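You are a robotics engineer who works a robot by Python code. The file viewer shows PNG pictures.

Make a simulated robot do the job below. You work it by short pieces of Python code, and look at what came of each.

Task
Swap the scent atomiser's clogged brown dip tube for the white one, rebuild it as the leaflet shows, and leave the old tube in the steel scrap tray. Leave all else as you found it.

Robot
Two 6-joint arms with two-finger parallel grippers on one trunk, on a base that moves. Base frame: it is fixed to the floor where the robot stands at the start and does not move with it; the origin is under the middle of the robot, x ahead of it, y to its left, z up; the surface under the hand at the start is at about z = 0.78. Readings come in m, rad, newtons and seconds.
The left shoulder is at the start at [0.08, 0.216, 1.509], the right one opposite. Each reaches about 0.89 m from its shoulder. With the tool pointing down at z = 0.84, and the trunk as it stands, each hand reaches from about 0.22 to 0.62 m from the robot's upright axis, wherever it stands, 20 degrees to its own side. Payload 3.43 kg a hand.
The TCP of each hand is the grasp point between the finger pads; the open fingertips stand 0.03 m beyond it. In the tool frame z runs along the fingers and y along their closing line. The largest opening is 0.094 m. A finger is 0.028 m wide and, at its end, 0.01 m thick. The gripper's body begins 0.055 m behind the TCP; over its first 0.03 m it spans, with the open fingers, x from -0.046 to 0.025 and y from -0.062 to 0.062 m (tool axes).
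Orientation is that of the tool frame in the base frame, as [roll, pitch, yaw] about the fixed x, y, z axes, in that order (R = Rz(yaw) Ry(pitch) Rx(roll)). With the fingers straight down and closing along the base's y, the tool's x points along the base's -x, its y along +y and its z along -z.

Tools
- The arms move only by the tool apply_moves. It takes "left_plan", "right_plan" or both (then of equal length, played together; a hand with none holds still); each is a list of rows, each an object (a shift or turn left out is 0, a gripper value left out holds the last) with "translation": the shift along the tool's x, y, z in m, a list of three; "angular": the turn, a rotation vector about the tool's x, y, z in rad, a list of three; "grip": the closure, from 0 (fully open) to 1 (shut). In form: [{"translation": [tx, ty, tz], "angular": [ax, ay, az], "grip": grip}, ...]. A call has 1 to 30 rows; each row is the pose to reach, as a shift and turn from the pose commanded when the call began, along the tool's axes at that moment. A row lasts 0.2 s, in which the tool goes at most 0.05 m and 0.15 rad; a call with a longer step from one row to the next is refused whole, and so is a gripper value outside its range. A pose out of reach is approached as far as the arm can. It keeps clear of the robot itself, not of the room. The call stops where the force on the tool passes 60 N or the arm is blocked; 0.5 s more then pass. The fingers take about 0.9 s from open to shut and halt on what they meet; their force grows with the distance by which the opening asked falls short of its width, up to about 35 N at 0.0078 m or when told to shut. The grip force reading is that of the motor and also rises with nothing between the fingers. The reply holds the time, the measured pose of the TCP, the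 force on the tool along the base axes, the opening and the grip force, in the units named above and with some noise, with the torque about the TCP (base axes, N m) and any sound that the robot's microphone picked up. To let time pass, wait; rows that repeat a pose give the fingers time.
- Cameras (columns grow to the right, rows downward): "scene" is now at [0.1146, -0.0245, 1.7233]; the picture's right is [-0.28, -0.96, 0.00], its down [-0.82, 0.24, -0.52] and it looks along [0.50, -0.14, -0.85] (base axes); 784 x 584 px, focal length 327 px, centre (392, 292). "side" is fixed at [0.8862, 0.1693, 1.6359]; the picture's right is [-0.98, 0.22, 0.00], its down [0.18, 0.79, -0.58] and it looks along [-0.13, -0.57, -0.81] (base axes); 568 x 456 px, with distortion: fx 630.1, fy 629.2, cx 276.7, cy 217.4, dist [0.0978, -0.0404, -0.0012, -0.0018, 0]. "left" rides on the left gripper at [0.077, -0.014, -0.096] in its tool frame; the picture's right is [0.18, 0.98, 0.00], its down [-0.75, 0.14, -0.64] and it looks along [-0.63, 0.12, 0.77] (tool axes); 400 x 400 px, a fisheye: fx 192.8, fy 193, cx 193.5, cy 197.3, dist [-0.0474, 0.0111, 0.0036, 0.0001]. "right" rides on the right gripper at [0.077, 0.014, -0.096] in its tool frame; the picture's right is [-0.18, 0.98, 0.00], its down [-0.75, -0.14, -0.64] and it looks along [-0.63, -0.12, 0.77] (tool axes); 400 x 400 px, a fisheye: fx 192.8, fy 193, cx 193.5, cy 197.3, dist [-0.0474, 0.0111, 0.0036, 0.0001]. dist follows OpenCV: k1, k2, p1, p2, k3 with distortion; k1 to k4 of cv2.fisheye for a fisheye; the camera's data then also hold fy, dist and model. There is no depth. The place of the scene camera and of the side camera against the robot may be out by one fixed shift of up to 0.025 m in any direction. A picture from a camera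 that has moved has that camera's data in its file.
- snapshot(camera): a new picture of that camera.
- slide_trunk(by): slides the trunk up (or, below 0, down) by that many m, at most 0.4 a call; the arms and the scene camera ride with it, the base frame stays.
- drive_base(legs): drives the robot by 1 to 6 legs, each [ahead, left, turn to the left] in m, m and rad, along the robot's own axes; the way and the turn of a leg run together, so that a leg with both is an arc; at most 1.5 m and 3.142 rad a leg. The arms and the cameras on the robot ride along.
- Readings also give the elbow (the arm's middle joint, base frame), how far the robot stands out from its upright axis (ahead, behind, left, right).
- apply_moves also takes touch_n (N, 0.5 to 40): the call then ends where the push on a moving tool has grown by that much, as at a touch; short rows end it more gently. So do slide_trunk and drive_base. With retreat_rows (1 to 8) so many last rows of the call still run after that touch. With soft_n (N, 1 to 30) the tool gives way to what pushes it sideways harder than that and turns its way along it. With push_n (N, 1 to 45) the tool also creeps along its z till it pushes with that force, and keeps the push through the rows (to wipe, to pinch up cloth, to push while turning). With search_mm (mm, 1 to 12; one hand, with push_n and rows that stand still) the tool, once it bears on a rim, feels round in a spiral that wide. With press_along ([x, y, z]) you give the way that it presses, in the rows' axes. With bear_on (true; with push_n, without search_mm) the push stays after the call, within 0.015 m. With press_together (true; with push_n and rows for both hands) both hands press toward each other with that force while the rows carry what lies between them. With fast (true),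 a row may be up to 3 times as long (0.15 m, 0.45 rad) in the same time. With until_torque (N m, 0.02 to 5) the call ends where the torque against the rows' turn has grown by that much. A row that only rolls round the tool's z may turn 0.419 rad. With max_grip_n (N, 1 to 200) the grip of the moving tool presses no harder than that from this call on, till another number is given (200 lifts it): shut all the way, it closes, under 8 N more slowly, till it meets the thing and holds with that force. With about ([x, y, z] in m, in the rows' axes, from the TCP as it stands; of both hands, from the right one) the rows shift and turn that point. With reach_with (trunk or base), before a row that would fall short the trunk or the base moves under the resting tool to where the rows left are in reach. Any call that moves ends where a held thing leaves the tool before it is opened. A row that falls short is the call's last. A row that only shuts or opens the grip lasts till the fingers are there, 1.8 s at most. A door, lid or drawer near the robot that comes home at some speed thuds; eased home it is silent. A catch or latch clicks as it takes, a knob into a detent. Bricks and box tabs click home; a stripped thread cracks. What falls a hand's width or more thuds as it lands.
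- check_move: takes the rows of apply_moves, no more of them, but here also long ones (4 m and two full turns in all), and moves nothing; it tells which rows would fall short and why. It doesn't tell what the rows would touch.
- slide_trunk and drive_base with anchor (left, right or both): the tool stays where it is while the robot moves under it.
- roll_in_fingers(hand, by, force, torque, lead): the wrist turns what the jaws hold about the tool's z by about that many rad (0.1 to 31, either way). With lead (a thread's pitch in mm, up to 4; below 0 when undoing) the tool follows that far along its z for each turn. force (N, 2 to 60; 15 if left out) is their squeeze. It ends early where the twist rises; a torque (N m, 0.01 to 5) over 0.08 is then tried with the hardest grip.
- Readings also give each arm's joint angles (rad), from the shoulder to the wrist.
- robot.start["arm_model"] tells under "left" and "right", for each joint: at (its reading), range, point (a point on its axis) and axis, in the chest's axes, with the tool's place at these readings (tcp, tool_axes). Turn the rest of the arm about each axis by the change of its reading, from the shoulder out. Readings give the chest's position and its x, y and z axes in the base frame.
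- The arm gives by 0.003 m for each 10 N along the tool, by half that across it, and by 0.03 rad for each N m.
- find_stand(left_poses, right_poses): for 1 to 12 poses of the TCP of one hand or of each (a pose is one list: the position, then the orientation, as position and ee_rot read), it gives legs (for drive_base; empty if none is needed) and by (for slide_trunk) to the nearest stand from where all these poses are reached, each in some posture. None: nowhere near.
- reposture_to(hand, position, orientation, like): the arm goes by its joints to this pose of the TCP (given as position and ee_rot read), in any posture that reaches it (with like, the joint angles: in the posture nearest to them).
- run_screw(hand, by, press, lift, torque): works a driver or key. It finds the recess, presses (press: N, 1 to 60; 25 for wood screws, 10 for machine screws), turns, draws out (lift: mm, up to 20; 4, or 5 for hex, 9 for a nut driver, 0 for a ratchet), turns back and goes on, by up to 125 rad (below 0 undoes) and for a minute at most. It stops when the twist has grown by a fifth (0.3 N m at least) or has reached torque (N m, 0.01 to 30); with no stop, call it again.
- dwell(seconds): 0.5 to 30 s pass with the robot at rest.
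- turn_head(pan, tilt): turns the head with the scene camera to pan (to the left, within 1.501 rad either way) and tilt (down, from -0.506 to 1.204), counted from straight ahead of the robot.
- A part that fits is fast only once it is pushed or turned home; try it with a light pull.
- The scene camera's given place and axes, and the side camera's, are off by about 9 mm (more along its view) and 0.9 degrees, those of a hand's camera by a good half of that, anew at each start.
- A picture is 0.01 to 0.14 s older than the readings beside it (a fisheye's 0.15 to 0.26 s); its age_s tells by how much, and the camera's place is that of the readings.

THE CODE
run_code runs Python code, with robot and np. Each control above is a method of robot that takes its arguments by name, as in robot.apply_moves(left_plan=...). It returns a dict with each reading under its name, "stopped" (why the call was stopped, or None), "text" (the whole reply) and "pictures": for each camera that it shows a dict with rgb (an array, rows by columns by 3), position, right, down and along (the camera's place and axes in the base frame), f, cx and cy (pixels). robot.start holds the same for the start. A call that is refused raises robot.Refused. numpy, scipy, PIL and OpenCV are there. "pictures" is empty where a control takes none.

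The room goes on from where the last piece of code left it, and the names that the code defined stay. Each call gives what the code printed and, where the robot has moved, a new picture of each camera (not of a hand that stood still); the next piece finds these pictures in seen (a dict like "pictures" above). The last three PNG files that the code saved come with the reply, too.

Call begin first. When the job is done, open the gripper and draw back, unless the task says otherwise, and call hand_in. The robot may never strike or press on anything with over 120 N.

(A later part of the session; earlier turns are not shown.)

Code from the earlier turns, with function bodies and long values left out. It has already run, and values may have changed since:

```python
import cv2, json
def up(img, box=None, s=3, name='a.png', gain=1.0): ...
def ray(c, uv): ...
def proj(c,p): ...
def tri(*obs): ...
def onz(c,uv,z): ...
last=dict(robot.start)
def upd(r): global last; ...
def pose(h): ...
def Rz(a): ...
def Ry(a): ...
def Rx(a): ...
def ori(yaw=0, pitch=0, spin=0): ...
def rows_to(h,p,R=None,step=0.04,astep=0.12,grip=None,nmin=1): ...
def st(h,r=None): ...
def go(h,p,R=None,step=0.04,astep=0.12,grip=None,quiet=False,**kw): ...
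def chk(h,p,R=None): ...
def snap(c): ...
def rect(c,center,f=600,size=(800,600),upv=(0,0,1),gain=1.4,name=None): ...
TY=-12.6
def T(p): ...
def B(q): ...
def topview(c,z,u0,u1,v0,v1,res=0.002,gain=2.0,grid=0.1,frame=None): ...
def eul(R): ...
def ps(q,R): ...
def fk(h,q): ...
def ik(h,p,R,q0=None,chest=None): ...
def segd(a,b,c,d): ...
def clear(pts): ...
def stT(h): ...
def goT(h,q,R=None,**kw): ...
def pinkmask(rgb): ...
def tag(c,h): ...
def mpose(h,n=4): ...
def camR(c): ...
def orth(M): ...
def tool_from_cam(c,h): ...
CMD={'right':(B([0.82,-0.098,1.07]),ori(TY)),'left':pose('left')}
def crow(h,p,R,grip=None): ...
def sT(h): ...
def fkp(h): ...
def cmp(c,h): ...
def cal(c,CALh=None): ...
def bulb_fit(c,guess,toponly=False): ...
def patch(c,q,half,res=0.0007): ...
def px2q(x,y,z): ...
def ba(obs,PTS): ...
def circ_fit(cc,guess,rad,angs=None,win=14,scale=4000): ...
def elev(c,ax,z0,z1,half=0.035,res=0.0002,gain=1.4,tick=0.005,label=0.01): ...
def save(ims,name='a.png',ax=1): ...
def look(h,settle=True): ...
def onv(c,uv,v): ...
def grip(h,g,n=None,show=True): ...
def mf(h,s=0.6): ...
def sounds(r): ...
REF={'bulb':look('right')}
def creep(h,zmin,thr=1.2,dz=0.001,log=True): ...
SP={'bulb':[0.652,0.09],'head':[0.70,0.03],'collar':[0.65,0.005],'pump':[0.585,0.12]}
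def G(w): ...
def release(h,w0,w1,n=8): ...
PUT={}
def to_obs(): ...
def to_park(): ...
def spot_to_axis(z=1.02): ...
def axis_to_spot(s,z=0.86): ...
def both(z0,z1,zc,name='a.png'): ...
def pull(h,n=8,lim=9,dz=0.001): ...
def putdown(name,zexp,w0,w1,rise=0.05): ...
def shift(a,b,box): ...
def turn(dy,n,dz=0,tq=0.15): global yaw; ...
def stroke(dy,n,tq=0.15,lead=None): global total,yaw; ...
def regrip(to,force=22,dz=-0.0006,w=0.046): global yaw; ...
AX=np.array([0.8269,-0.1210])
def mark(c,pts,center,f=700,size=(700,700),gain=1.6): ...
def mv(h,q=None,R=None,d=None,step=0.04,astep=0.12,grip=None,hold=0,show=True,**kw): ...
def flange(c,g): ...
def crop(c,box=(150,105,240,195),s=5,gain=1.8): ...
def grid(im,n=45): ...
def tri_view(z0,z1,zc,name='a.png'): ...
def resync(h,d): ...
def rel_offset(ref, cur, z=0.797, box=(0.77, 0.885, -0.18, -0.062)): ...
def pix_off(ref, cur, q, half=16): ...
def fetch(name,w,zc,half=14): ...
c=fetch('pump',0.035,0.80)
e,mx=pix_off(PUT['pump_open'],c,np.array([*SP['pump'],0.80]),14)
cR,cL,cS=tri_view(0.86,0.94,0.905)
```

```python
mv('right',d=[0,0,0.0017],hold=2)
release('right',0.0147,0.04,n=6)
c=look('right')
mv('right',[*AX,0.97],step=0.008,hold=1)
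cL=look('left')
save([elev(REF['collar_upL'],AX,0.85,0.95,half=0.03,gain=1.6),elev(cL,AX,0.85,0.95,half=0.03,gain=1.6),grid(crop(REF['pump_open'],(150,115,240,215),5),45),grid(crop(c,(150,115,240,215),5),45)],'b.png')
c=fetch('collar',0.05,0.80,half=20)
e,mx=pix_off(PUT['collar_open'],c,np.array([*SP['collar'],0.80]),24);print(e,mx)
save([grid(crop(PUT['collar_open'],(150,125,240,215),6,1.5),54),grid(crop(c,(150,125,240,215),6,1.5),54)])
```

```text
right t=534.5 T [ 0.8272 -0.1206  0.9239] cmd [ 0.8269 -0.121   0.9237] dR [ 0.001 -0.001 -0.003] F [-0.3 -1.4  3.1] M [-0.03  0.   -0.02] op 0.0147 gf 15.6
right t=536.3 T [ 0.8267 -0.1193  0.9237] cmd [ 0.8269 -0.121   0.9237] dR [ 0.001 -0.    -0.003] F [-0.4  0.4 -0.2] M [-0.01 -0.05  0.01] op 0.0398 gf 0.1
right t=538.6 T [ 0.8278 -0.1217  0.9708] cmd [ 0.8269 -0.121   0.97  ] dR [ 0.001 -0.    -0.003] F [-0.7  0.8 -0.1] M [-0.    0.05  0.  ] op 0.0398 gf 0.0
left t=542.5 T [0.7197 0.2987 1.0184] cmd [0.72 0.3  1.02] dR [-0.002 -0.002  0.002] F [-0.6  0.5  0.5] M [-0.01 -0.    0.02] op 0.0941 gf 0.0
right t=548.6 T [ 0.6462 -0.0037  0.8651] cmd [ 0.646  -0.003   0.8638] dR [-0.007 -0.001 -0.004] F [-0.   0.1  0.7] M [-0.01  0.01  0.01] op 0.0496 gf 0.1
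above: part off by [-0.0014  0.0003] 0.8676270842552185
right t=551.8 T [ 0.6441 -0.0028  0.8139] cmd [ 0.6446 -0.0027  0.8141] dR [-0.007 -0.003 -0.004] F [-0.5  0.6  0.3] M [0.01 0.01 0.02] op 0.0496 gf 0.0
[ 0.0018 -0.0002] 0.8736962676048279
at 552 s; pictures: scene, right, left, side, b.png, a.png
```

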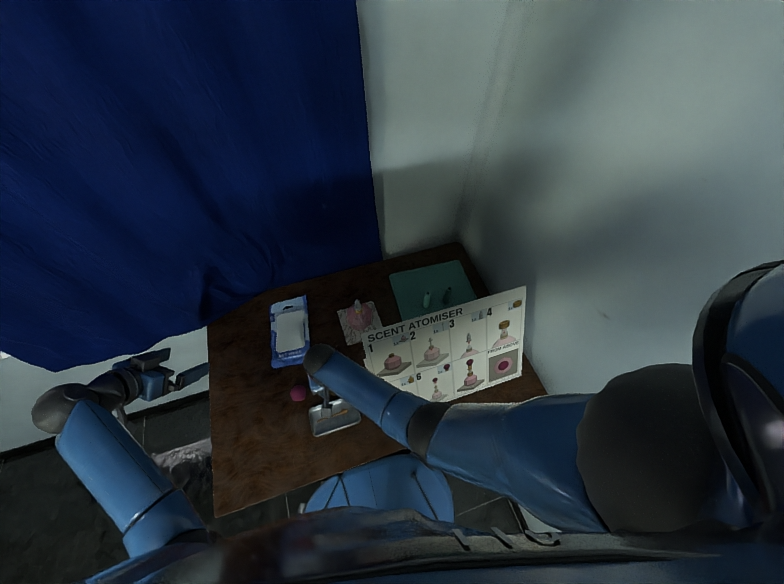

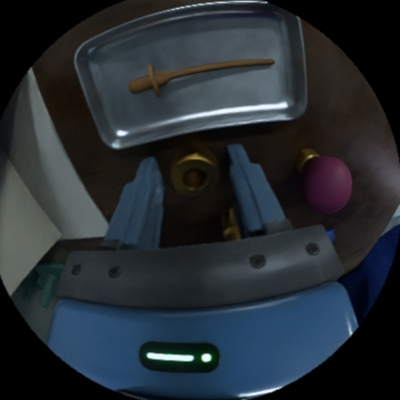

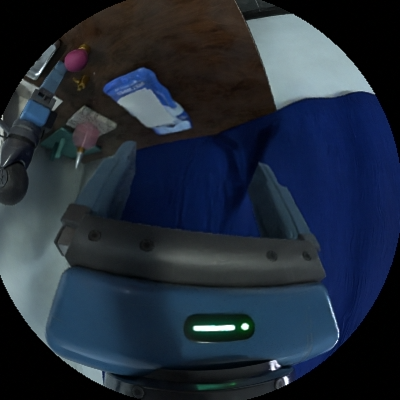

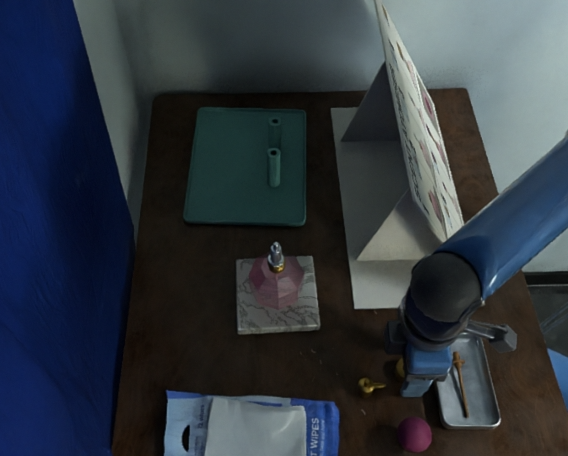

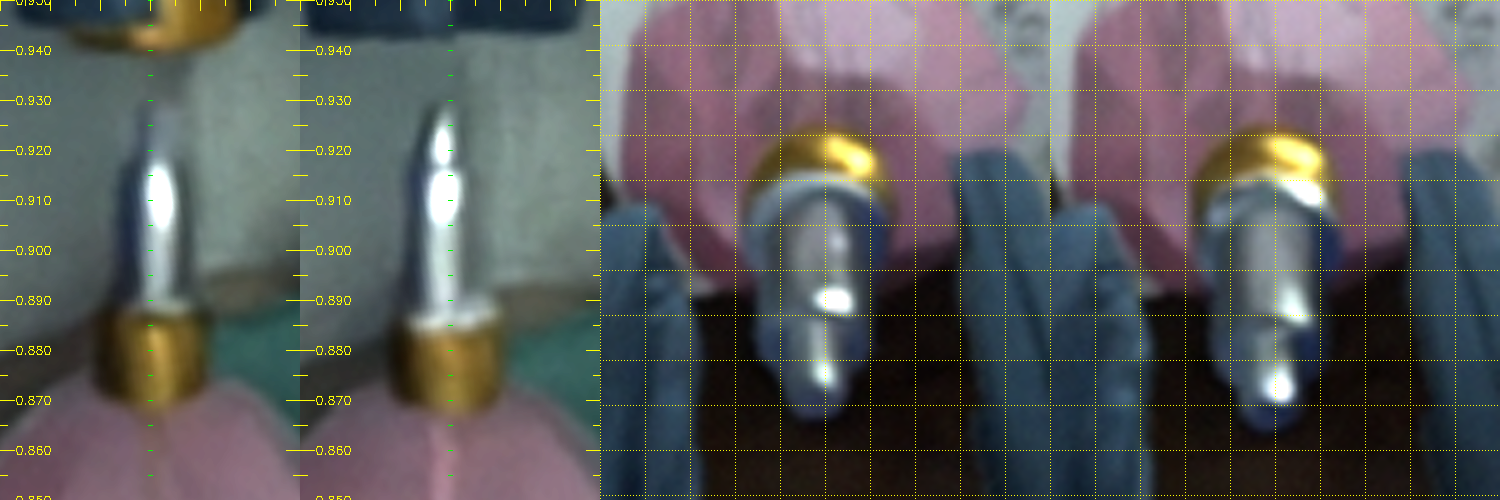

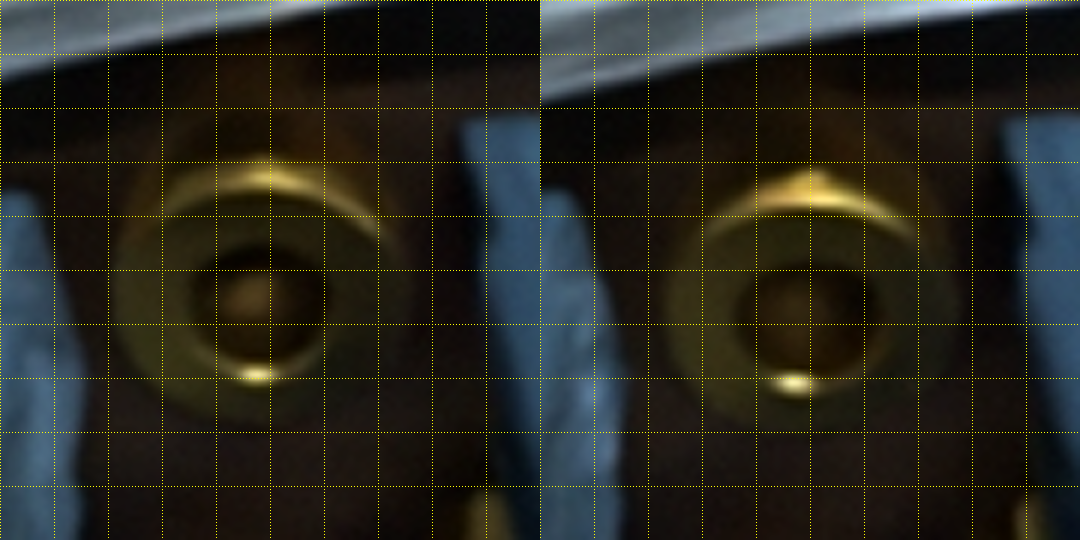

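```python
mv('right',d=[0.0017,0.0003,0],hold=2,show=False)
c=look('right');print(pix_off(PUT['collar_open'],c,np.array([*SP['collar'],0.80]),24))
r=grip('right',1.0,22)
mv('right',d=[0,0,0.03],step=0.005,show=False)
spot_to_axis();to_obs()
mv('right',[*AX,0.972],step=0.012,hold=1)
cR=look('right');print(rel_offset(REF['collar_up'],cR))
save([grid(crop(REF['collar_up'],(150,105,240,215),6,1.8),54),grid(crop(cR,(150,105,240,215),6,1.8),54)],'b.png')
cR,cL,cS=tri_view(0.87,0.97,0.93)
```

```text
(array([-0.    , -0.0001]), 0.9720478057861328)
right t=555.2 T [ 0.6456 -0.0017  0.8149] cmd [ 0.6463 -0.0024  0.8141] dR [-0.007 -0.001 -0.004] F [ 0.5  0.1 -0.1] M [-0.01 -0.    0.01] op 0.0319 gf 20.0
right t=561.5 T [ 0.8277 -0.1226  1.0186] cmd [ 0.8269 -0.121   1.02  ] dR [-0.007 -0.001 -0.005] F [ 0.2 -0.6 -0.6] M [ 0.02  0.   -0.01] op 0.0319 gf 19.5
left t=564.4 T [ 0.7649 -0.0056  0.9561] cmd [ 0.765 -0.005  0.955] dR [-0.003  0.002 -0.   ] F [ 0.4  0.1 -0.3] M [ 0.03 -0.    0.  ] op 0.0941 gf 0.1
right t=565.5 T [ 0.8284 -0.1211  0.9718] cmd [ 0.8269 -0.121   0.972 ] dR [-0.007 -0.001 -0.004] F [ 0.   0.  -1.1] M [ 0.01  0.   -0.01] op 0.0319 gf 19.9
(array([ 0.0011, -0.0012], dtype=float32), 0.9798014163970947)
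at 567 s; pictures: scene, right, left, side, b.png, a.png
```

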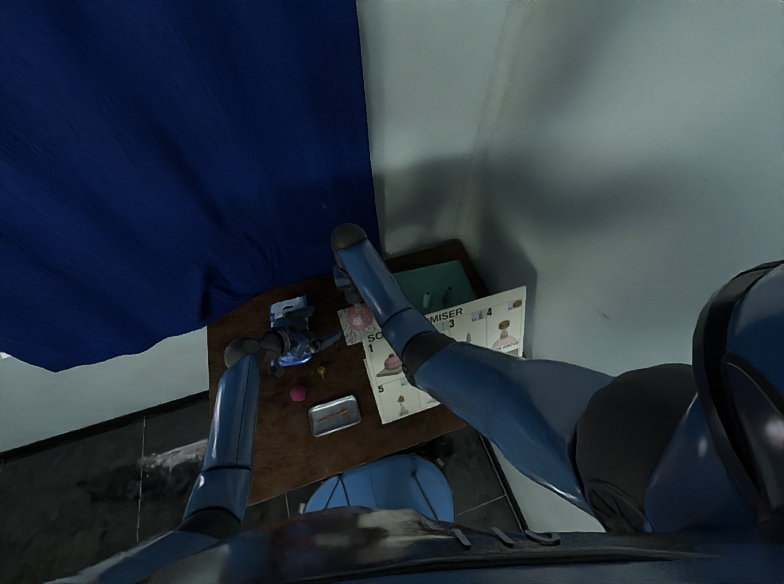

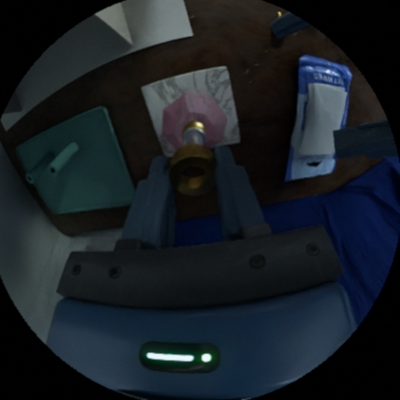

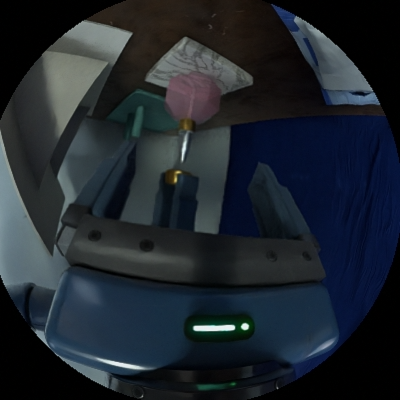

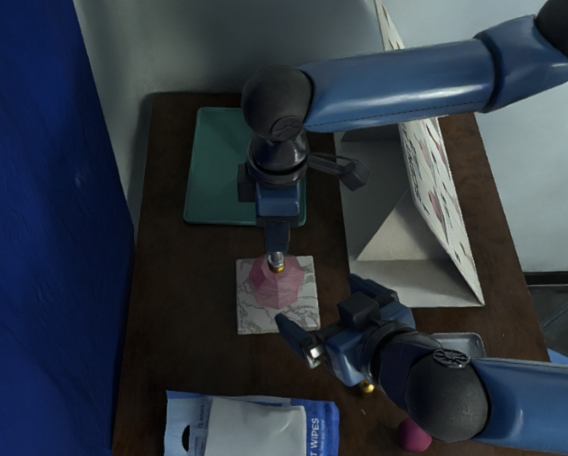

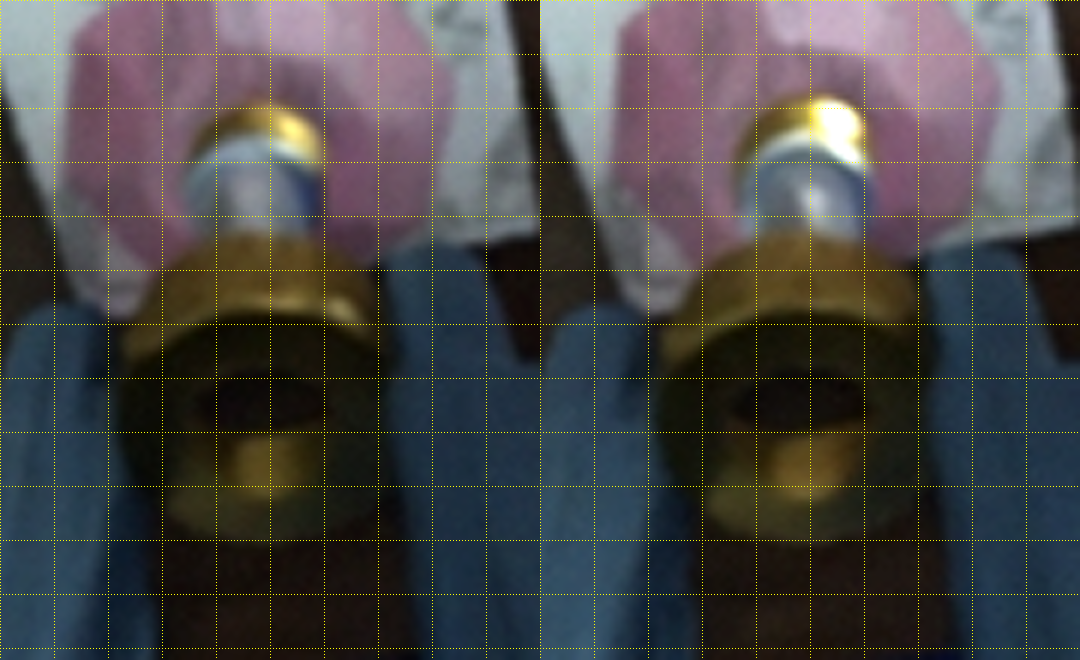

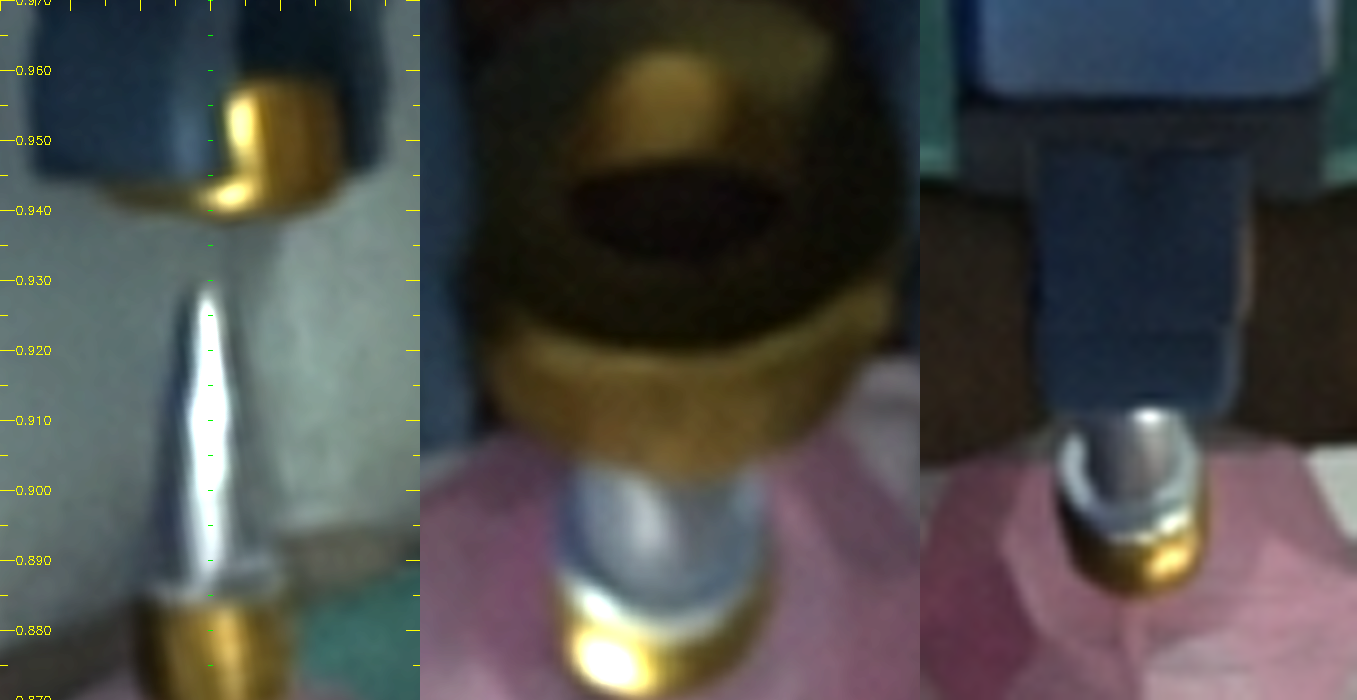

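```python
mv('right',d=[0.0002,0.0009,0],hold=1,show=False)
CXY=T(CMD['right'][0])[:2]
mv('right',[*CXY,0.944],step=0.002,touch_n=3,hold=1)
if not last['stopped']: creep('right',0.910,thr=2.5,dz=0.0015)
cR,cL,cS=tri_view(0.86,0.94,0.90)
```

```text
right t=570.2 T [ 0.8273 -0.1207  0.9445] cmd [ 0.8271 -0.1201  0.944 ] dR [-0.007 -0.001 -0.004] F [-0.5  0.9 -0.1] M [-0.    0.02  0.  ] op 0.0319 gf 19.7
  z 0.9425 read 0.9425 [ 0.11 -0.34 -0.17] 0.0319
  z 0.9410 read 0.9413 [ 0.02 -0.21 -0.13] 0.0319
  z 0.9395 read 0.9388 [-0.04  0.22 -0.54] 0.0319
  z 0.9380 read 0.9381 [ 0.04  0.02 -0.31] 0.0319
  z 0.9365 read 0.9364 [-0.19 -0.31 -0.55] 0.0319
  z 0.9350 read 0.9356 [-0.18 -0.15 -0.18] 0.0319
  z 0.9335 read 0.9353 [ 0.12 -0.49  2.17] 0.0319
  z 0.9320 read 0.9338 [-0.1  -0.64  4.71] 0.0318
at 578 s; pictures: scene, right, side, a.png
```

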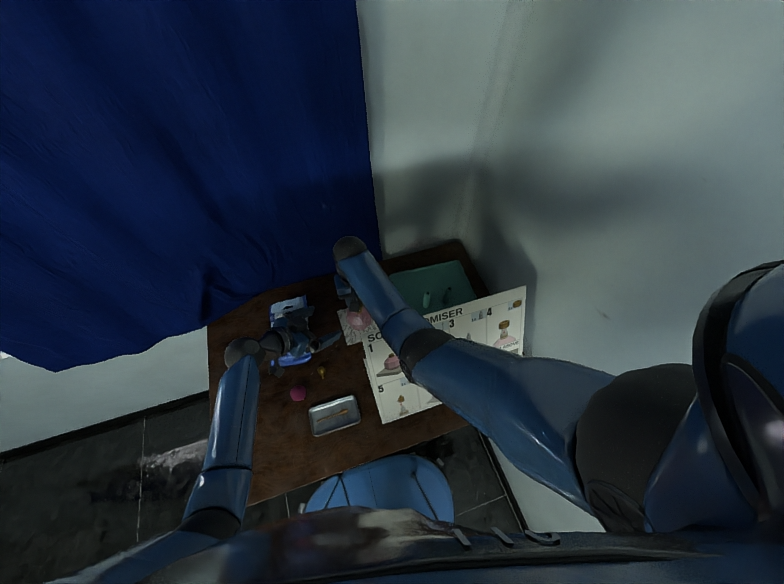

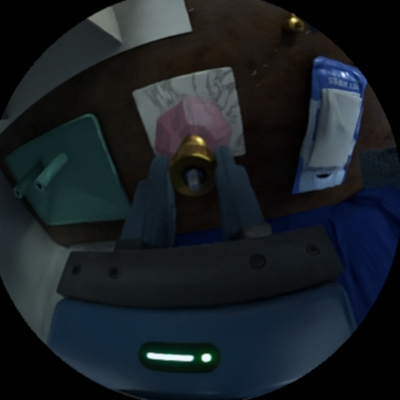

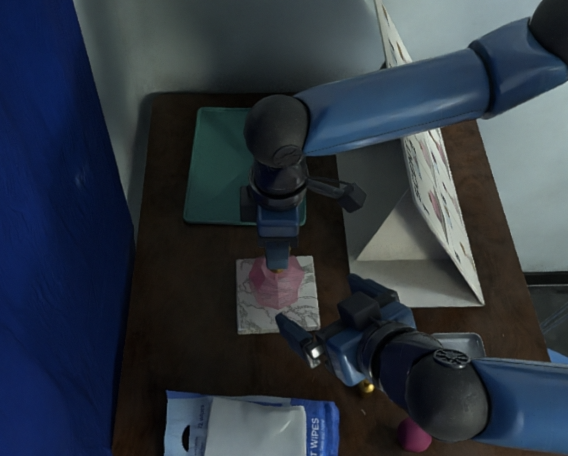

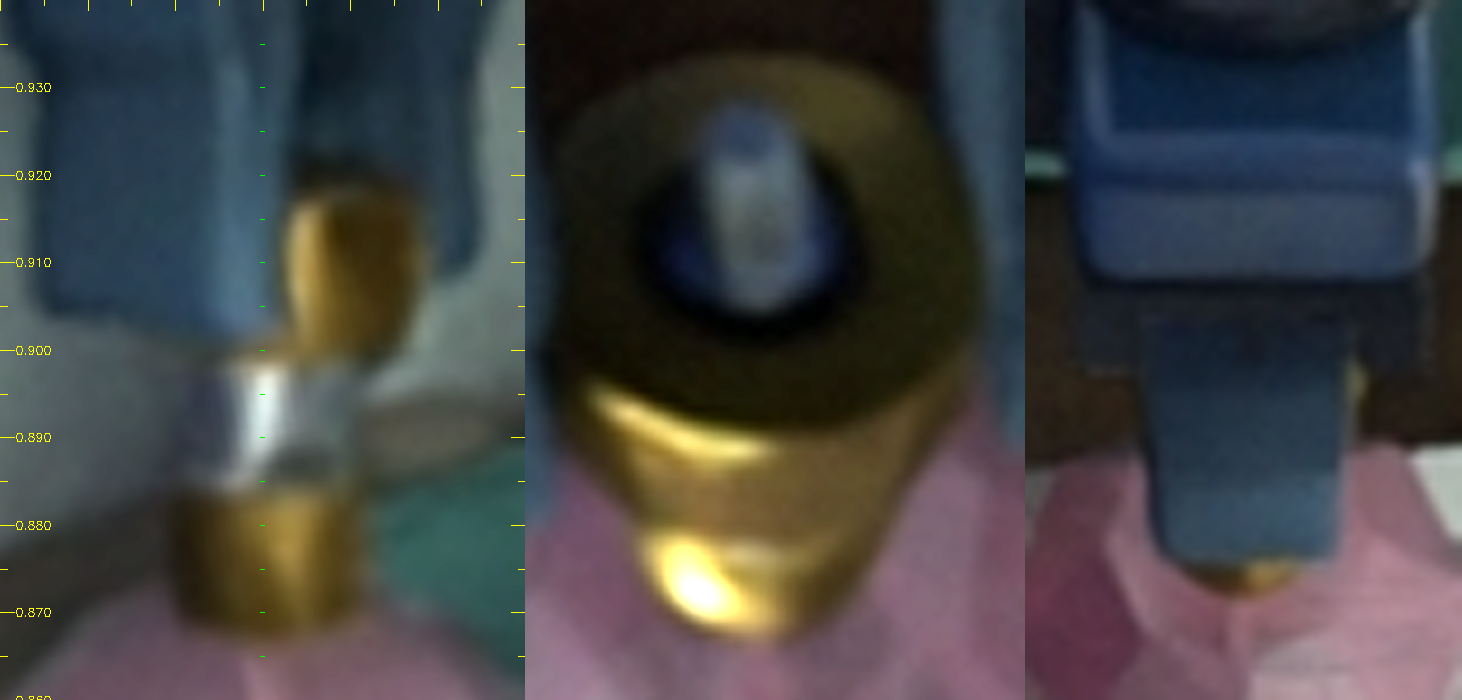

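```python
cBad=cR
mv('right',d=[0,0,0.0035],hold=2)
cR,cL,cS=tri_view(0.86,0.94,0.915)
def toolview(c,zt,half=0.02,res=0.00007,gain=2.2):
    # view of the plane zt beyond the TCP, in tool axes (up = +u at zero spin)
    d=dict(c);d['tp'],d['tR']=B([0,0,0]),ori(TY)
    im=topview(cal(d),-zt,-half,half,-half,half,res=res,gain=gain,grid=0);H=im.shape[0]
    for k in range(-4,5):
        y=int(H/2+k*0.005/res)
        if 0<=y<H: im[y,::4]=(255,255,0) if k else (0,255,0);im[::4,y]=(255,255,0) if k else (0,255,0)
    return im
save([toolview(c,0.0105) for c in (REF['collar_free'],cBad,cR)],'b.png')
```

```text
right t=578.7 T [ 0.8265 -0.1201  0.9353] cmd [ 0.8271 -0.1201  0.9355] dR [-0.005 -0.003 -0.004] F [ 0.9 -0.5 -0.7] M [-0.    0.01  0.  ] op 0.031 gf 20.4
at 579 s; pictures: scene, side, a.png, b.png
```

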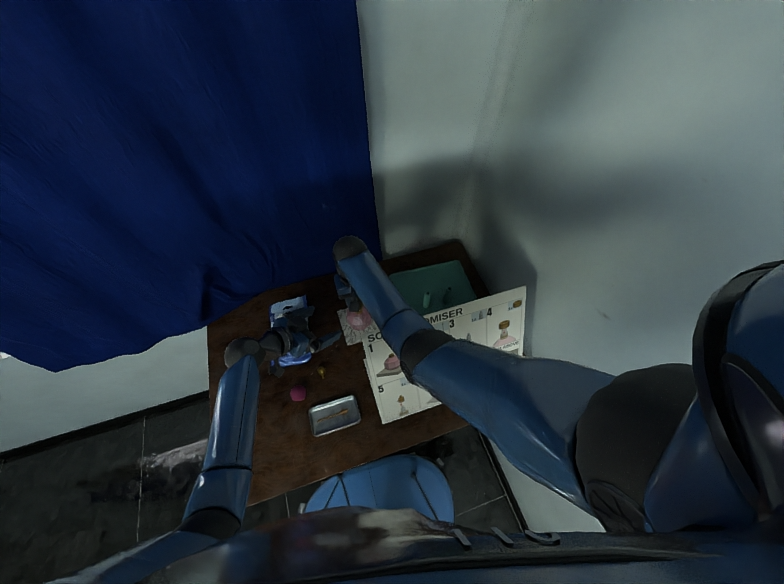

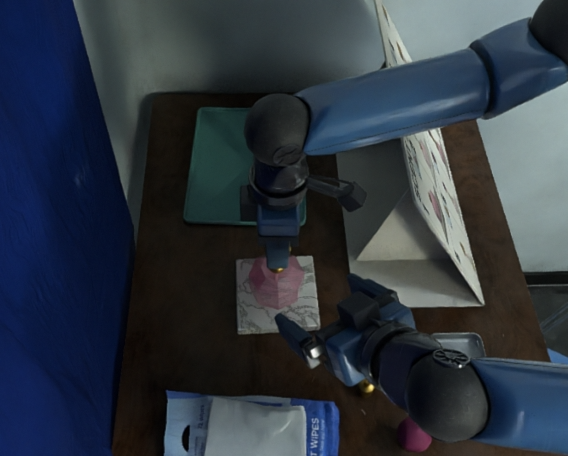

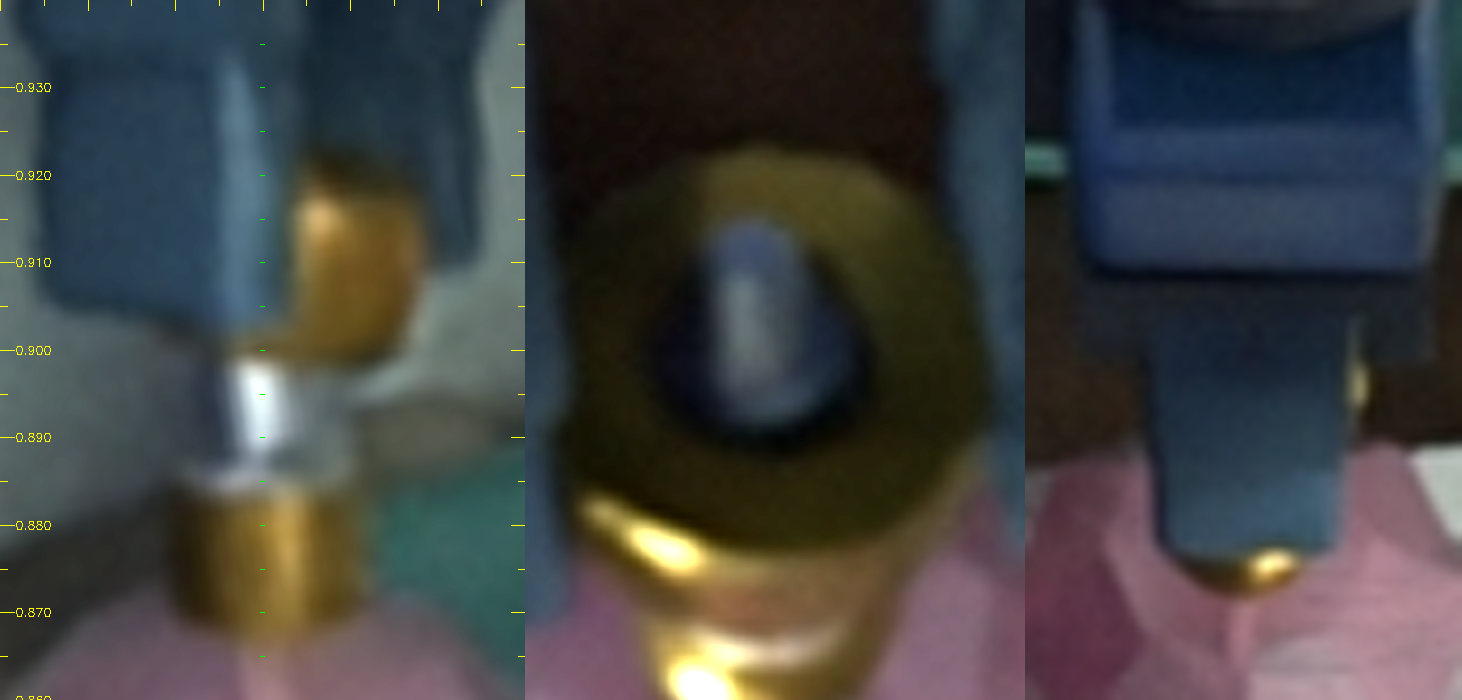

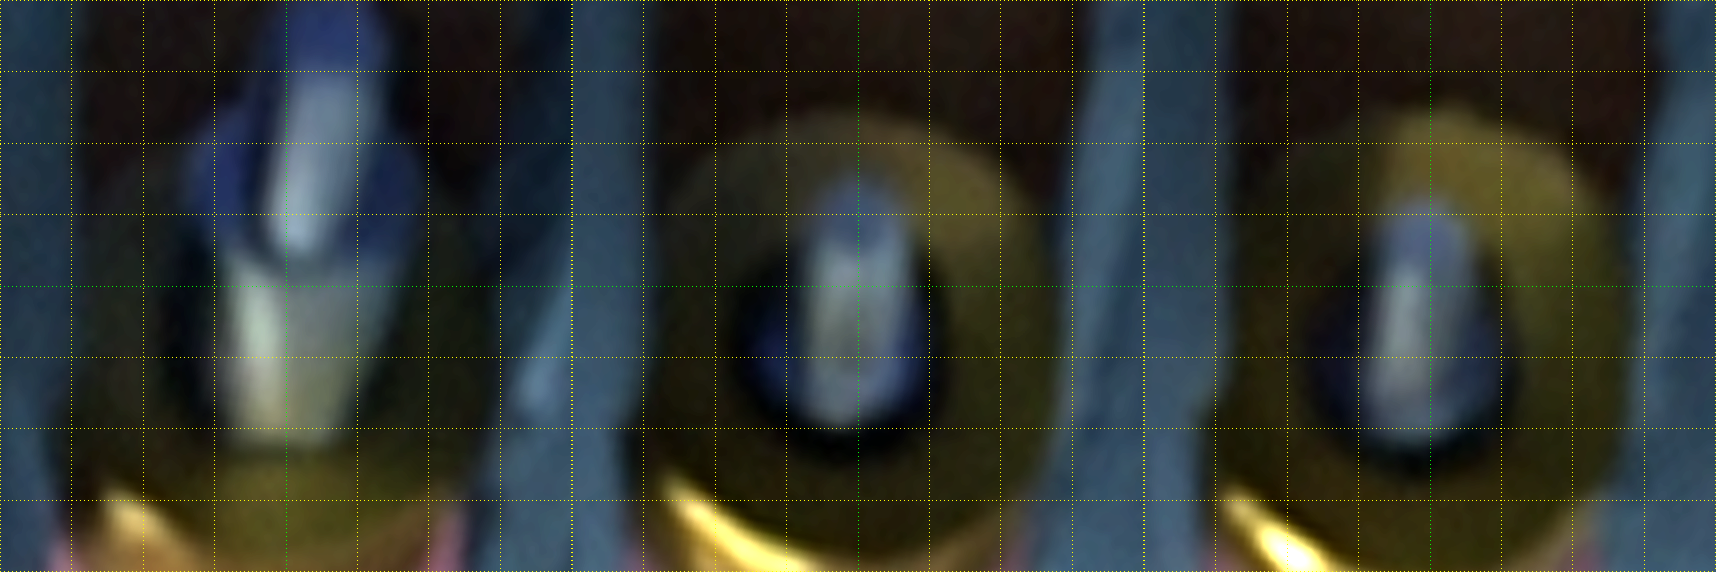

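```python
mv('right',[*CXY,0.972],step=0.002,touch_n=3,hold=1)
cR=look('right');cL=look('left',settle=False)
save([elev(REF['collar_upL'],AX,0.81,0.97,half=0.035,gain=1.6,res=0.00016),elev(cL,AX,0.81,0.97,half=0.035,gain=1.6,res=0.00016)])
save([toolview(c,0.0145,half=0.025,res=0.00008) for c in (REF['collar_up'],cR)],'b.png')
```

```text
right t=583.4 T [ 0.826  -0.1186  0.9719] cmd [ 0.8271 -0.1201  0.972 ] dR [-0.005 -0.003 -0.004] F [-0.6  0.1 -0.7] M [-0.01  0.01 -0.03] op 0.031 gf 20.5
at 584 s; pictures: scene, right, side, a.png, b.png
```

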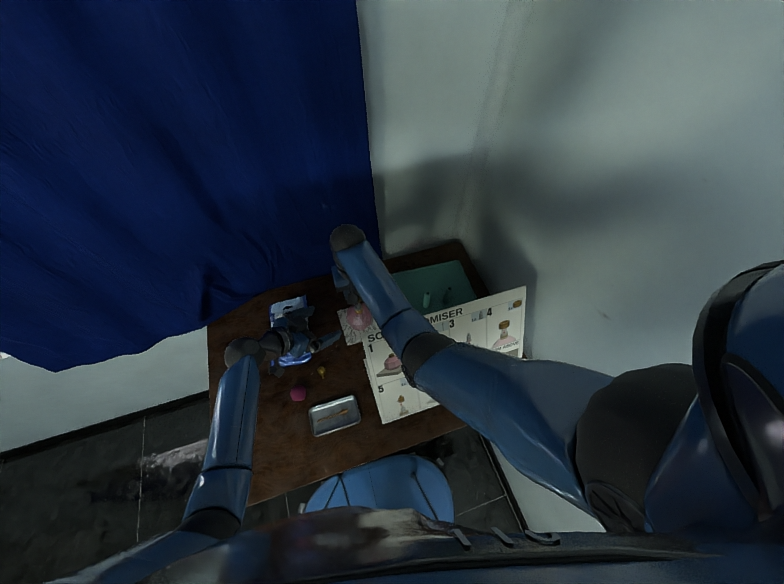

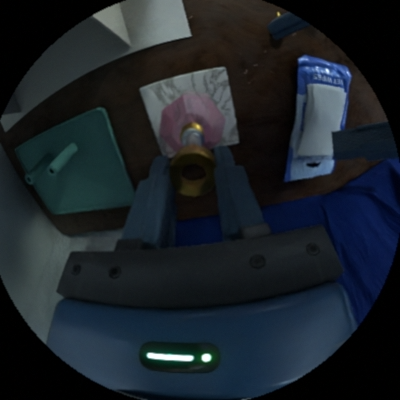

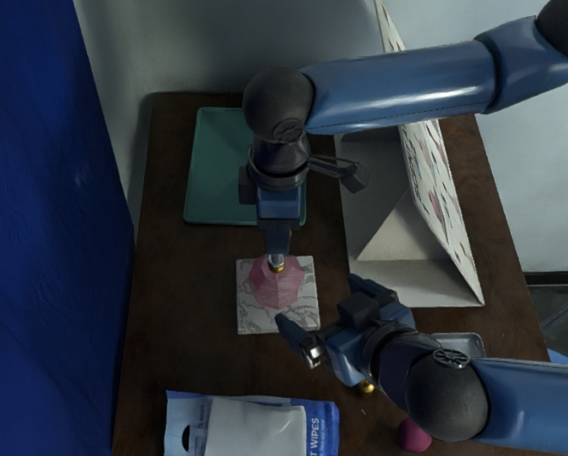

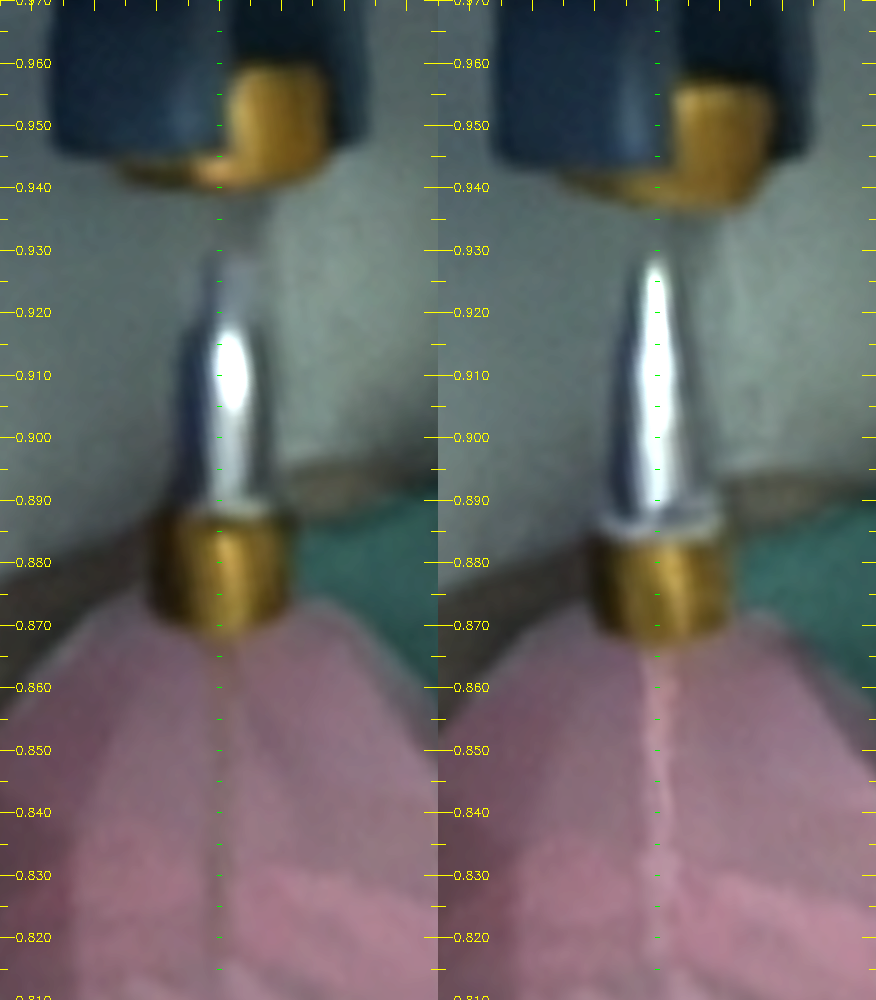

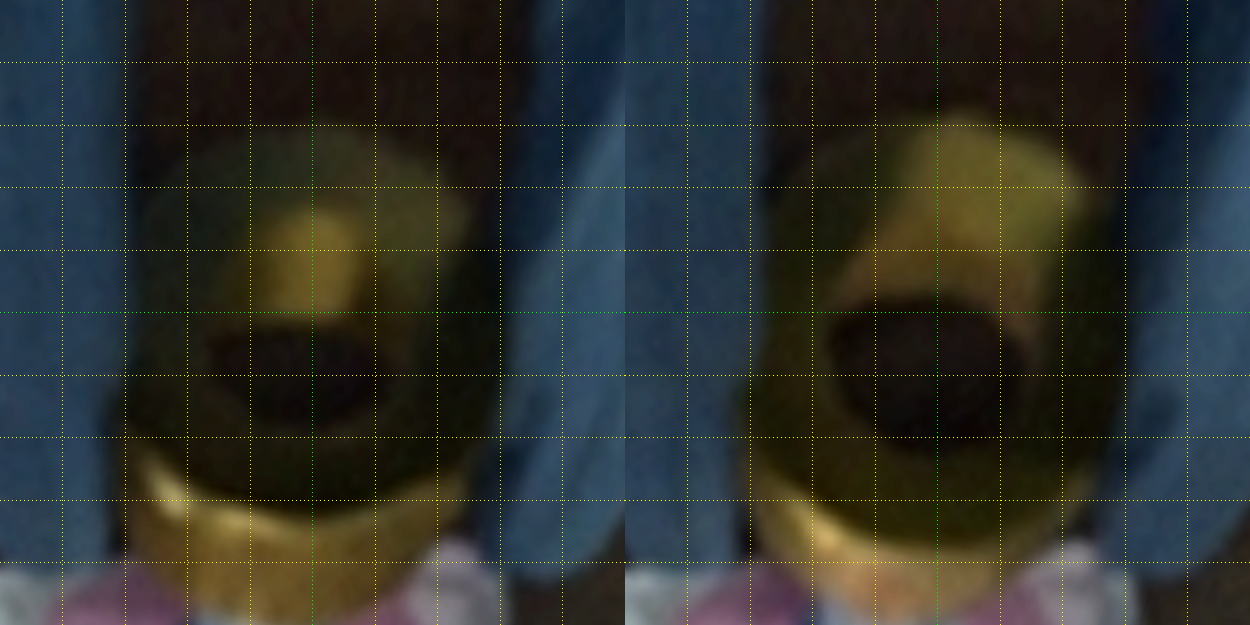

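```python
to_park()
axis_to_spot(SP['collar'],0.85)
mv('right',[*SP['collar'],0.821],step=0.006,touch_n=4,hold=1)
creep('right',0.812,thr=3.0,dz=0.001)
mv('right',d=[0,0,0.0007],hold=1,show=False)
release('right',0.031,0.05)
mv('right',[*SP['collar'],0.8138],step=0.003,hold=2)
c=look('right')
e,mx=pix_off(PUT['collar_open'],c,np.array([*SP['collar'],0.80]),24);print(e,mx)
save([toolview(x,0.0145,half=0.025,res=0.00008,gain=1.8) for x in (PUT['collar_open'],c)])
```

```text
left t=586.7 T [0.7208 0.3011 1.0211] cmd [0.72 0.3  1.02] dR [-0.002 -0.006  0.001] F [-0.2 -0.6 -0.1] M [ 0.   -0.01  0.01] op 0.0941 gf 0.1
right t=591.8 T [ 0.6446 -0.0052  0.8508] cmd [ 0.646 -0.003  0.85 ] dR [-0.005  0.001 -0.003] F [ 0.1  0.  -0.2] M [0.02 0.05 0.02] op 0.031 gf 20.1
right t=593.4 T [ 0.6464 -0.0035  0.8209] cmd [ 0.646 -0.003  0.821] dR [-0.005 -0.001 -0.003] F [0.5 0.5 0. ] M [ 0.01  0.04 -0.02] op 0.031 gf 20.5
  z 0.8200 read 0.8208 [-0.06 -0.17 -0.52] 0.031
  z 0.8190 read 0.8200 [ 0.12  0.04 -0.45] 0.031
  z 0.8180 read 0.8180 [-0.38  0.05 -0.51] 0.031
  z 0.8170 read 0.8165 [-0.27  0.63 -0.05] 0.031
  z 0.8160 read 0.8160 [-0.04 -0.1   0.04] 0.031
  z 0.8150 read 0.8159 [-0.46 -0.61  3.15] 0.031
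right t=601.4 T [ 0.6468 -0.0042  0.816 ] cmd [ 0.646  -0.003   0.8157] dR [-0.005  0.001 -0.005] F [-0.2 -0.7 -0.4] M [0.02 0.04 0.02] op 0.0501 gf 0.2
right t=602.1 T [ 0.6472 -0.0031  0.814 ] cmd [ 0.646  -0.003   0.8138] dR [-0.005  0.001 -0.005] F [-0.7  0.   0.2] M [-0.04 -0.01 -0.02] op 0.0501 gf 0.0
[ 0.0003 -0.0002] 0.9378542304039001
at 603 s; pictures: scene, right, left, side, a.png
```

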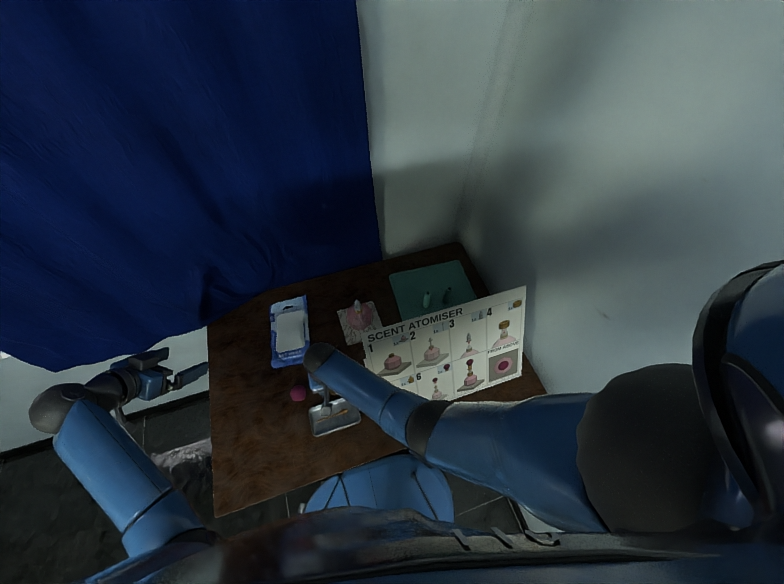

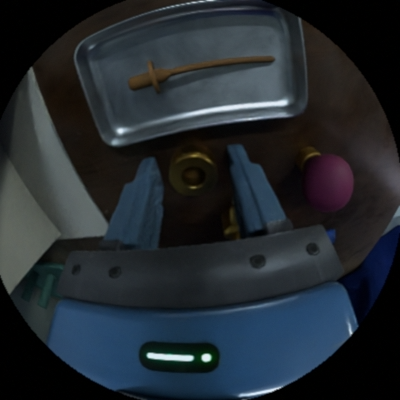

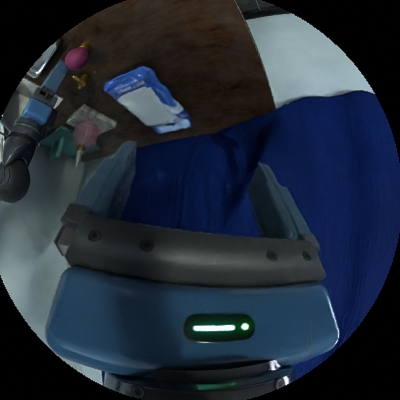

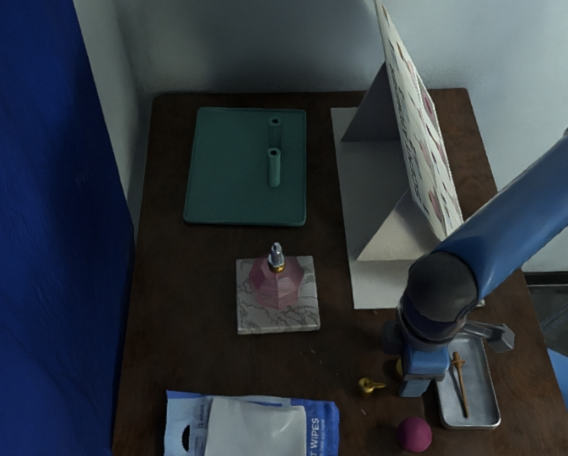

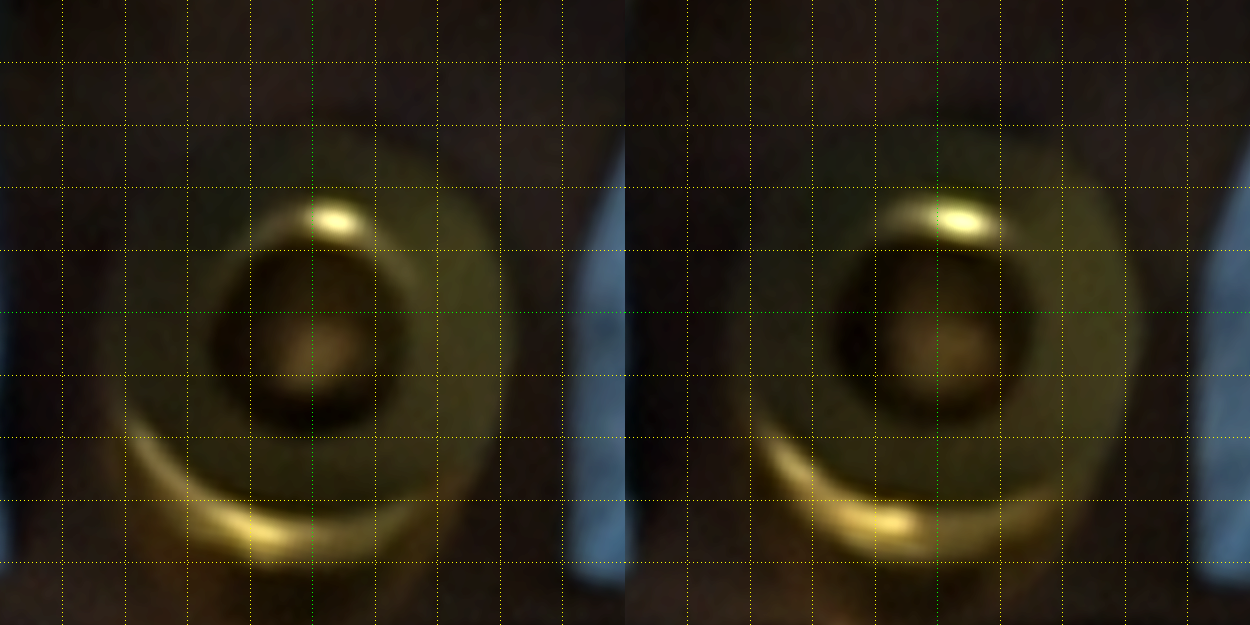

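```python
PUT['collar']=(T(CMD['right'][0]),c);PUT['collar_open']=c
mv('right',d=[0,0,0.05],step=0.012,show=False);PUT['collar_above']=look('right')
spot_to_axis();to_obs()
mv('right',[*AX,0.926],step=0.012,grip=G(0.04),hold=1)
PV={}
for y in (0,90):
    mv('right',R=ori(TY+y),astep=0.2,hold=1,show=False);PV[y]=look('right');cmp(PV[y],'right')
def elevR(c,ax,z0,z1,half=0.02,res=0.0001,gain=1.8):
    d=dict(c);d['tp'],d['tR']=c['cmd'];im=elev(d,ax,z0,z1,half=half,res=res,gain=gain);im[::4,im.shape[1]//2]=(0,255,0);return im
save([elevR(PV[y],AX,0.855,0.94) for y in (0,90)]+[elevR(REF['pump_open'],AX,0.855,0.94)])
```

```text
right t=609.0 T [ 0.8283 -0.1209  1.0194] cmd [ 0.8269 -0.121   1.02  ] dR [-0.005  0.001 -0.005] F [-1.  -0.3 -0.2] M [0.02 0.   0.03] op 0.0501 gf 0.0
left t=611.8 T [ 0.7657 -0.0041  0.954 ] cmd [ 0.765 -0.005  0.955] dR [-0.001 -0.004  0.001] F [ 0.3 -0.2 -0.1] M [-0.01 -0.   -0.04] op 0.0941 gf 0.0
right t=613.7 T [ 0.8268 -0.1217  0.9247] cmd [ 0.8269 -0.121   0.926 ] dR [-0.002 -0.003 -0.005] F [ 0.3 -0.2 -0.6] M [-0.04  0.   -0.01] op 0.0401 gf 0.1
  read-cmd [-0.5 -0.8 -1. ] cam-cmd [ 0.3 -1.5 -0.2] fk-cmd [-0.6 -2.2 -0.5] camrot [-0.0021 -0.0043 -0.0059]
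  read-cmd [0.6 0.2 0.3] cam-cmd [ 0.   0.5 -1.2] fk-cmd [-0.3 -0.5 -0.7] camrot [ 0.0054 -0.0008 -0.0046]
at 617 s; pictures: scene, right, left, side, a.png
```

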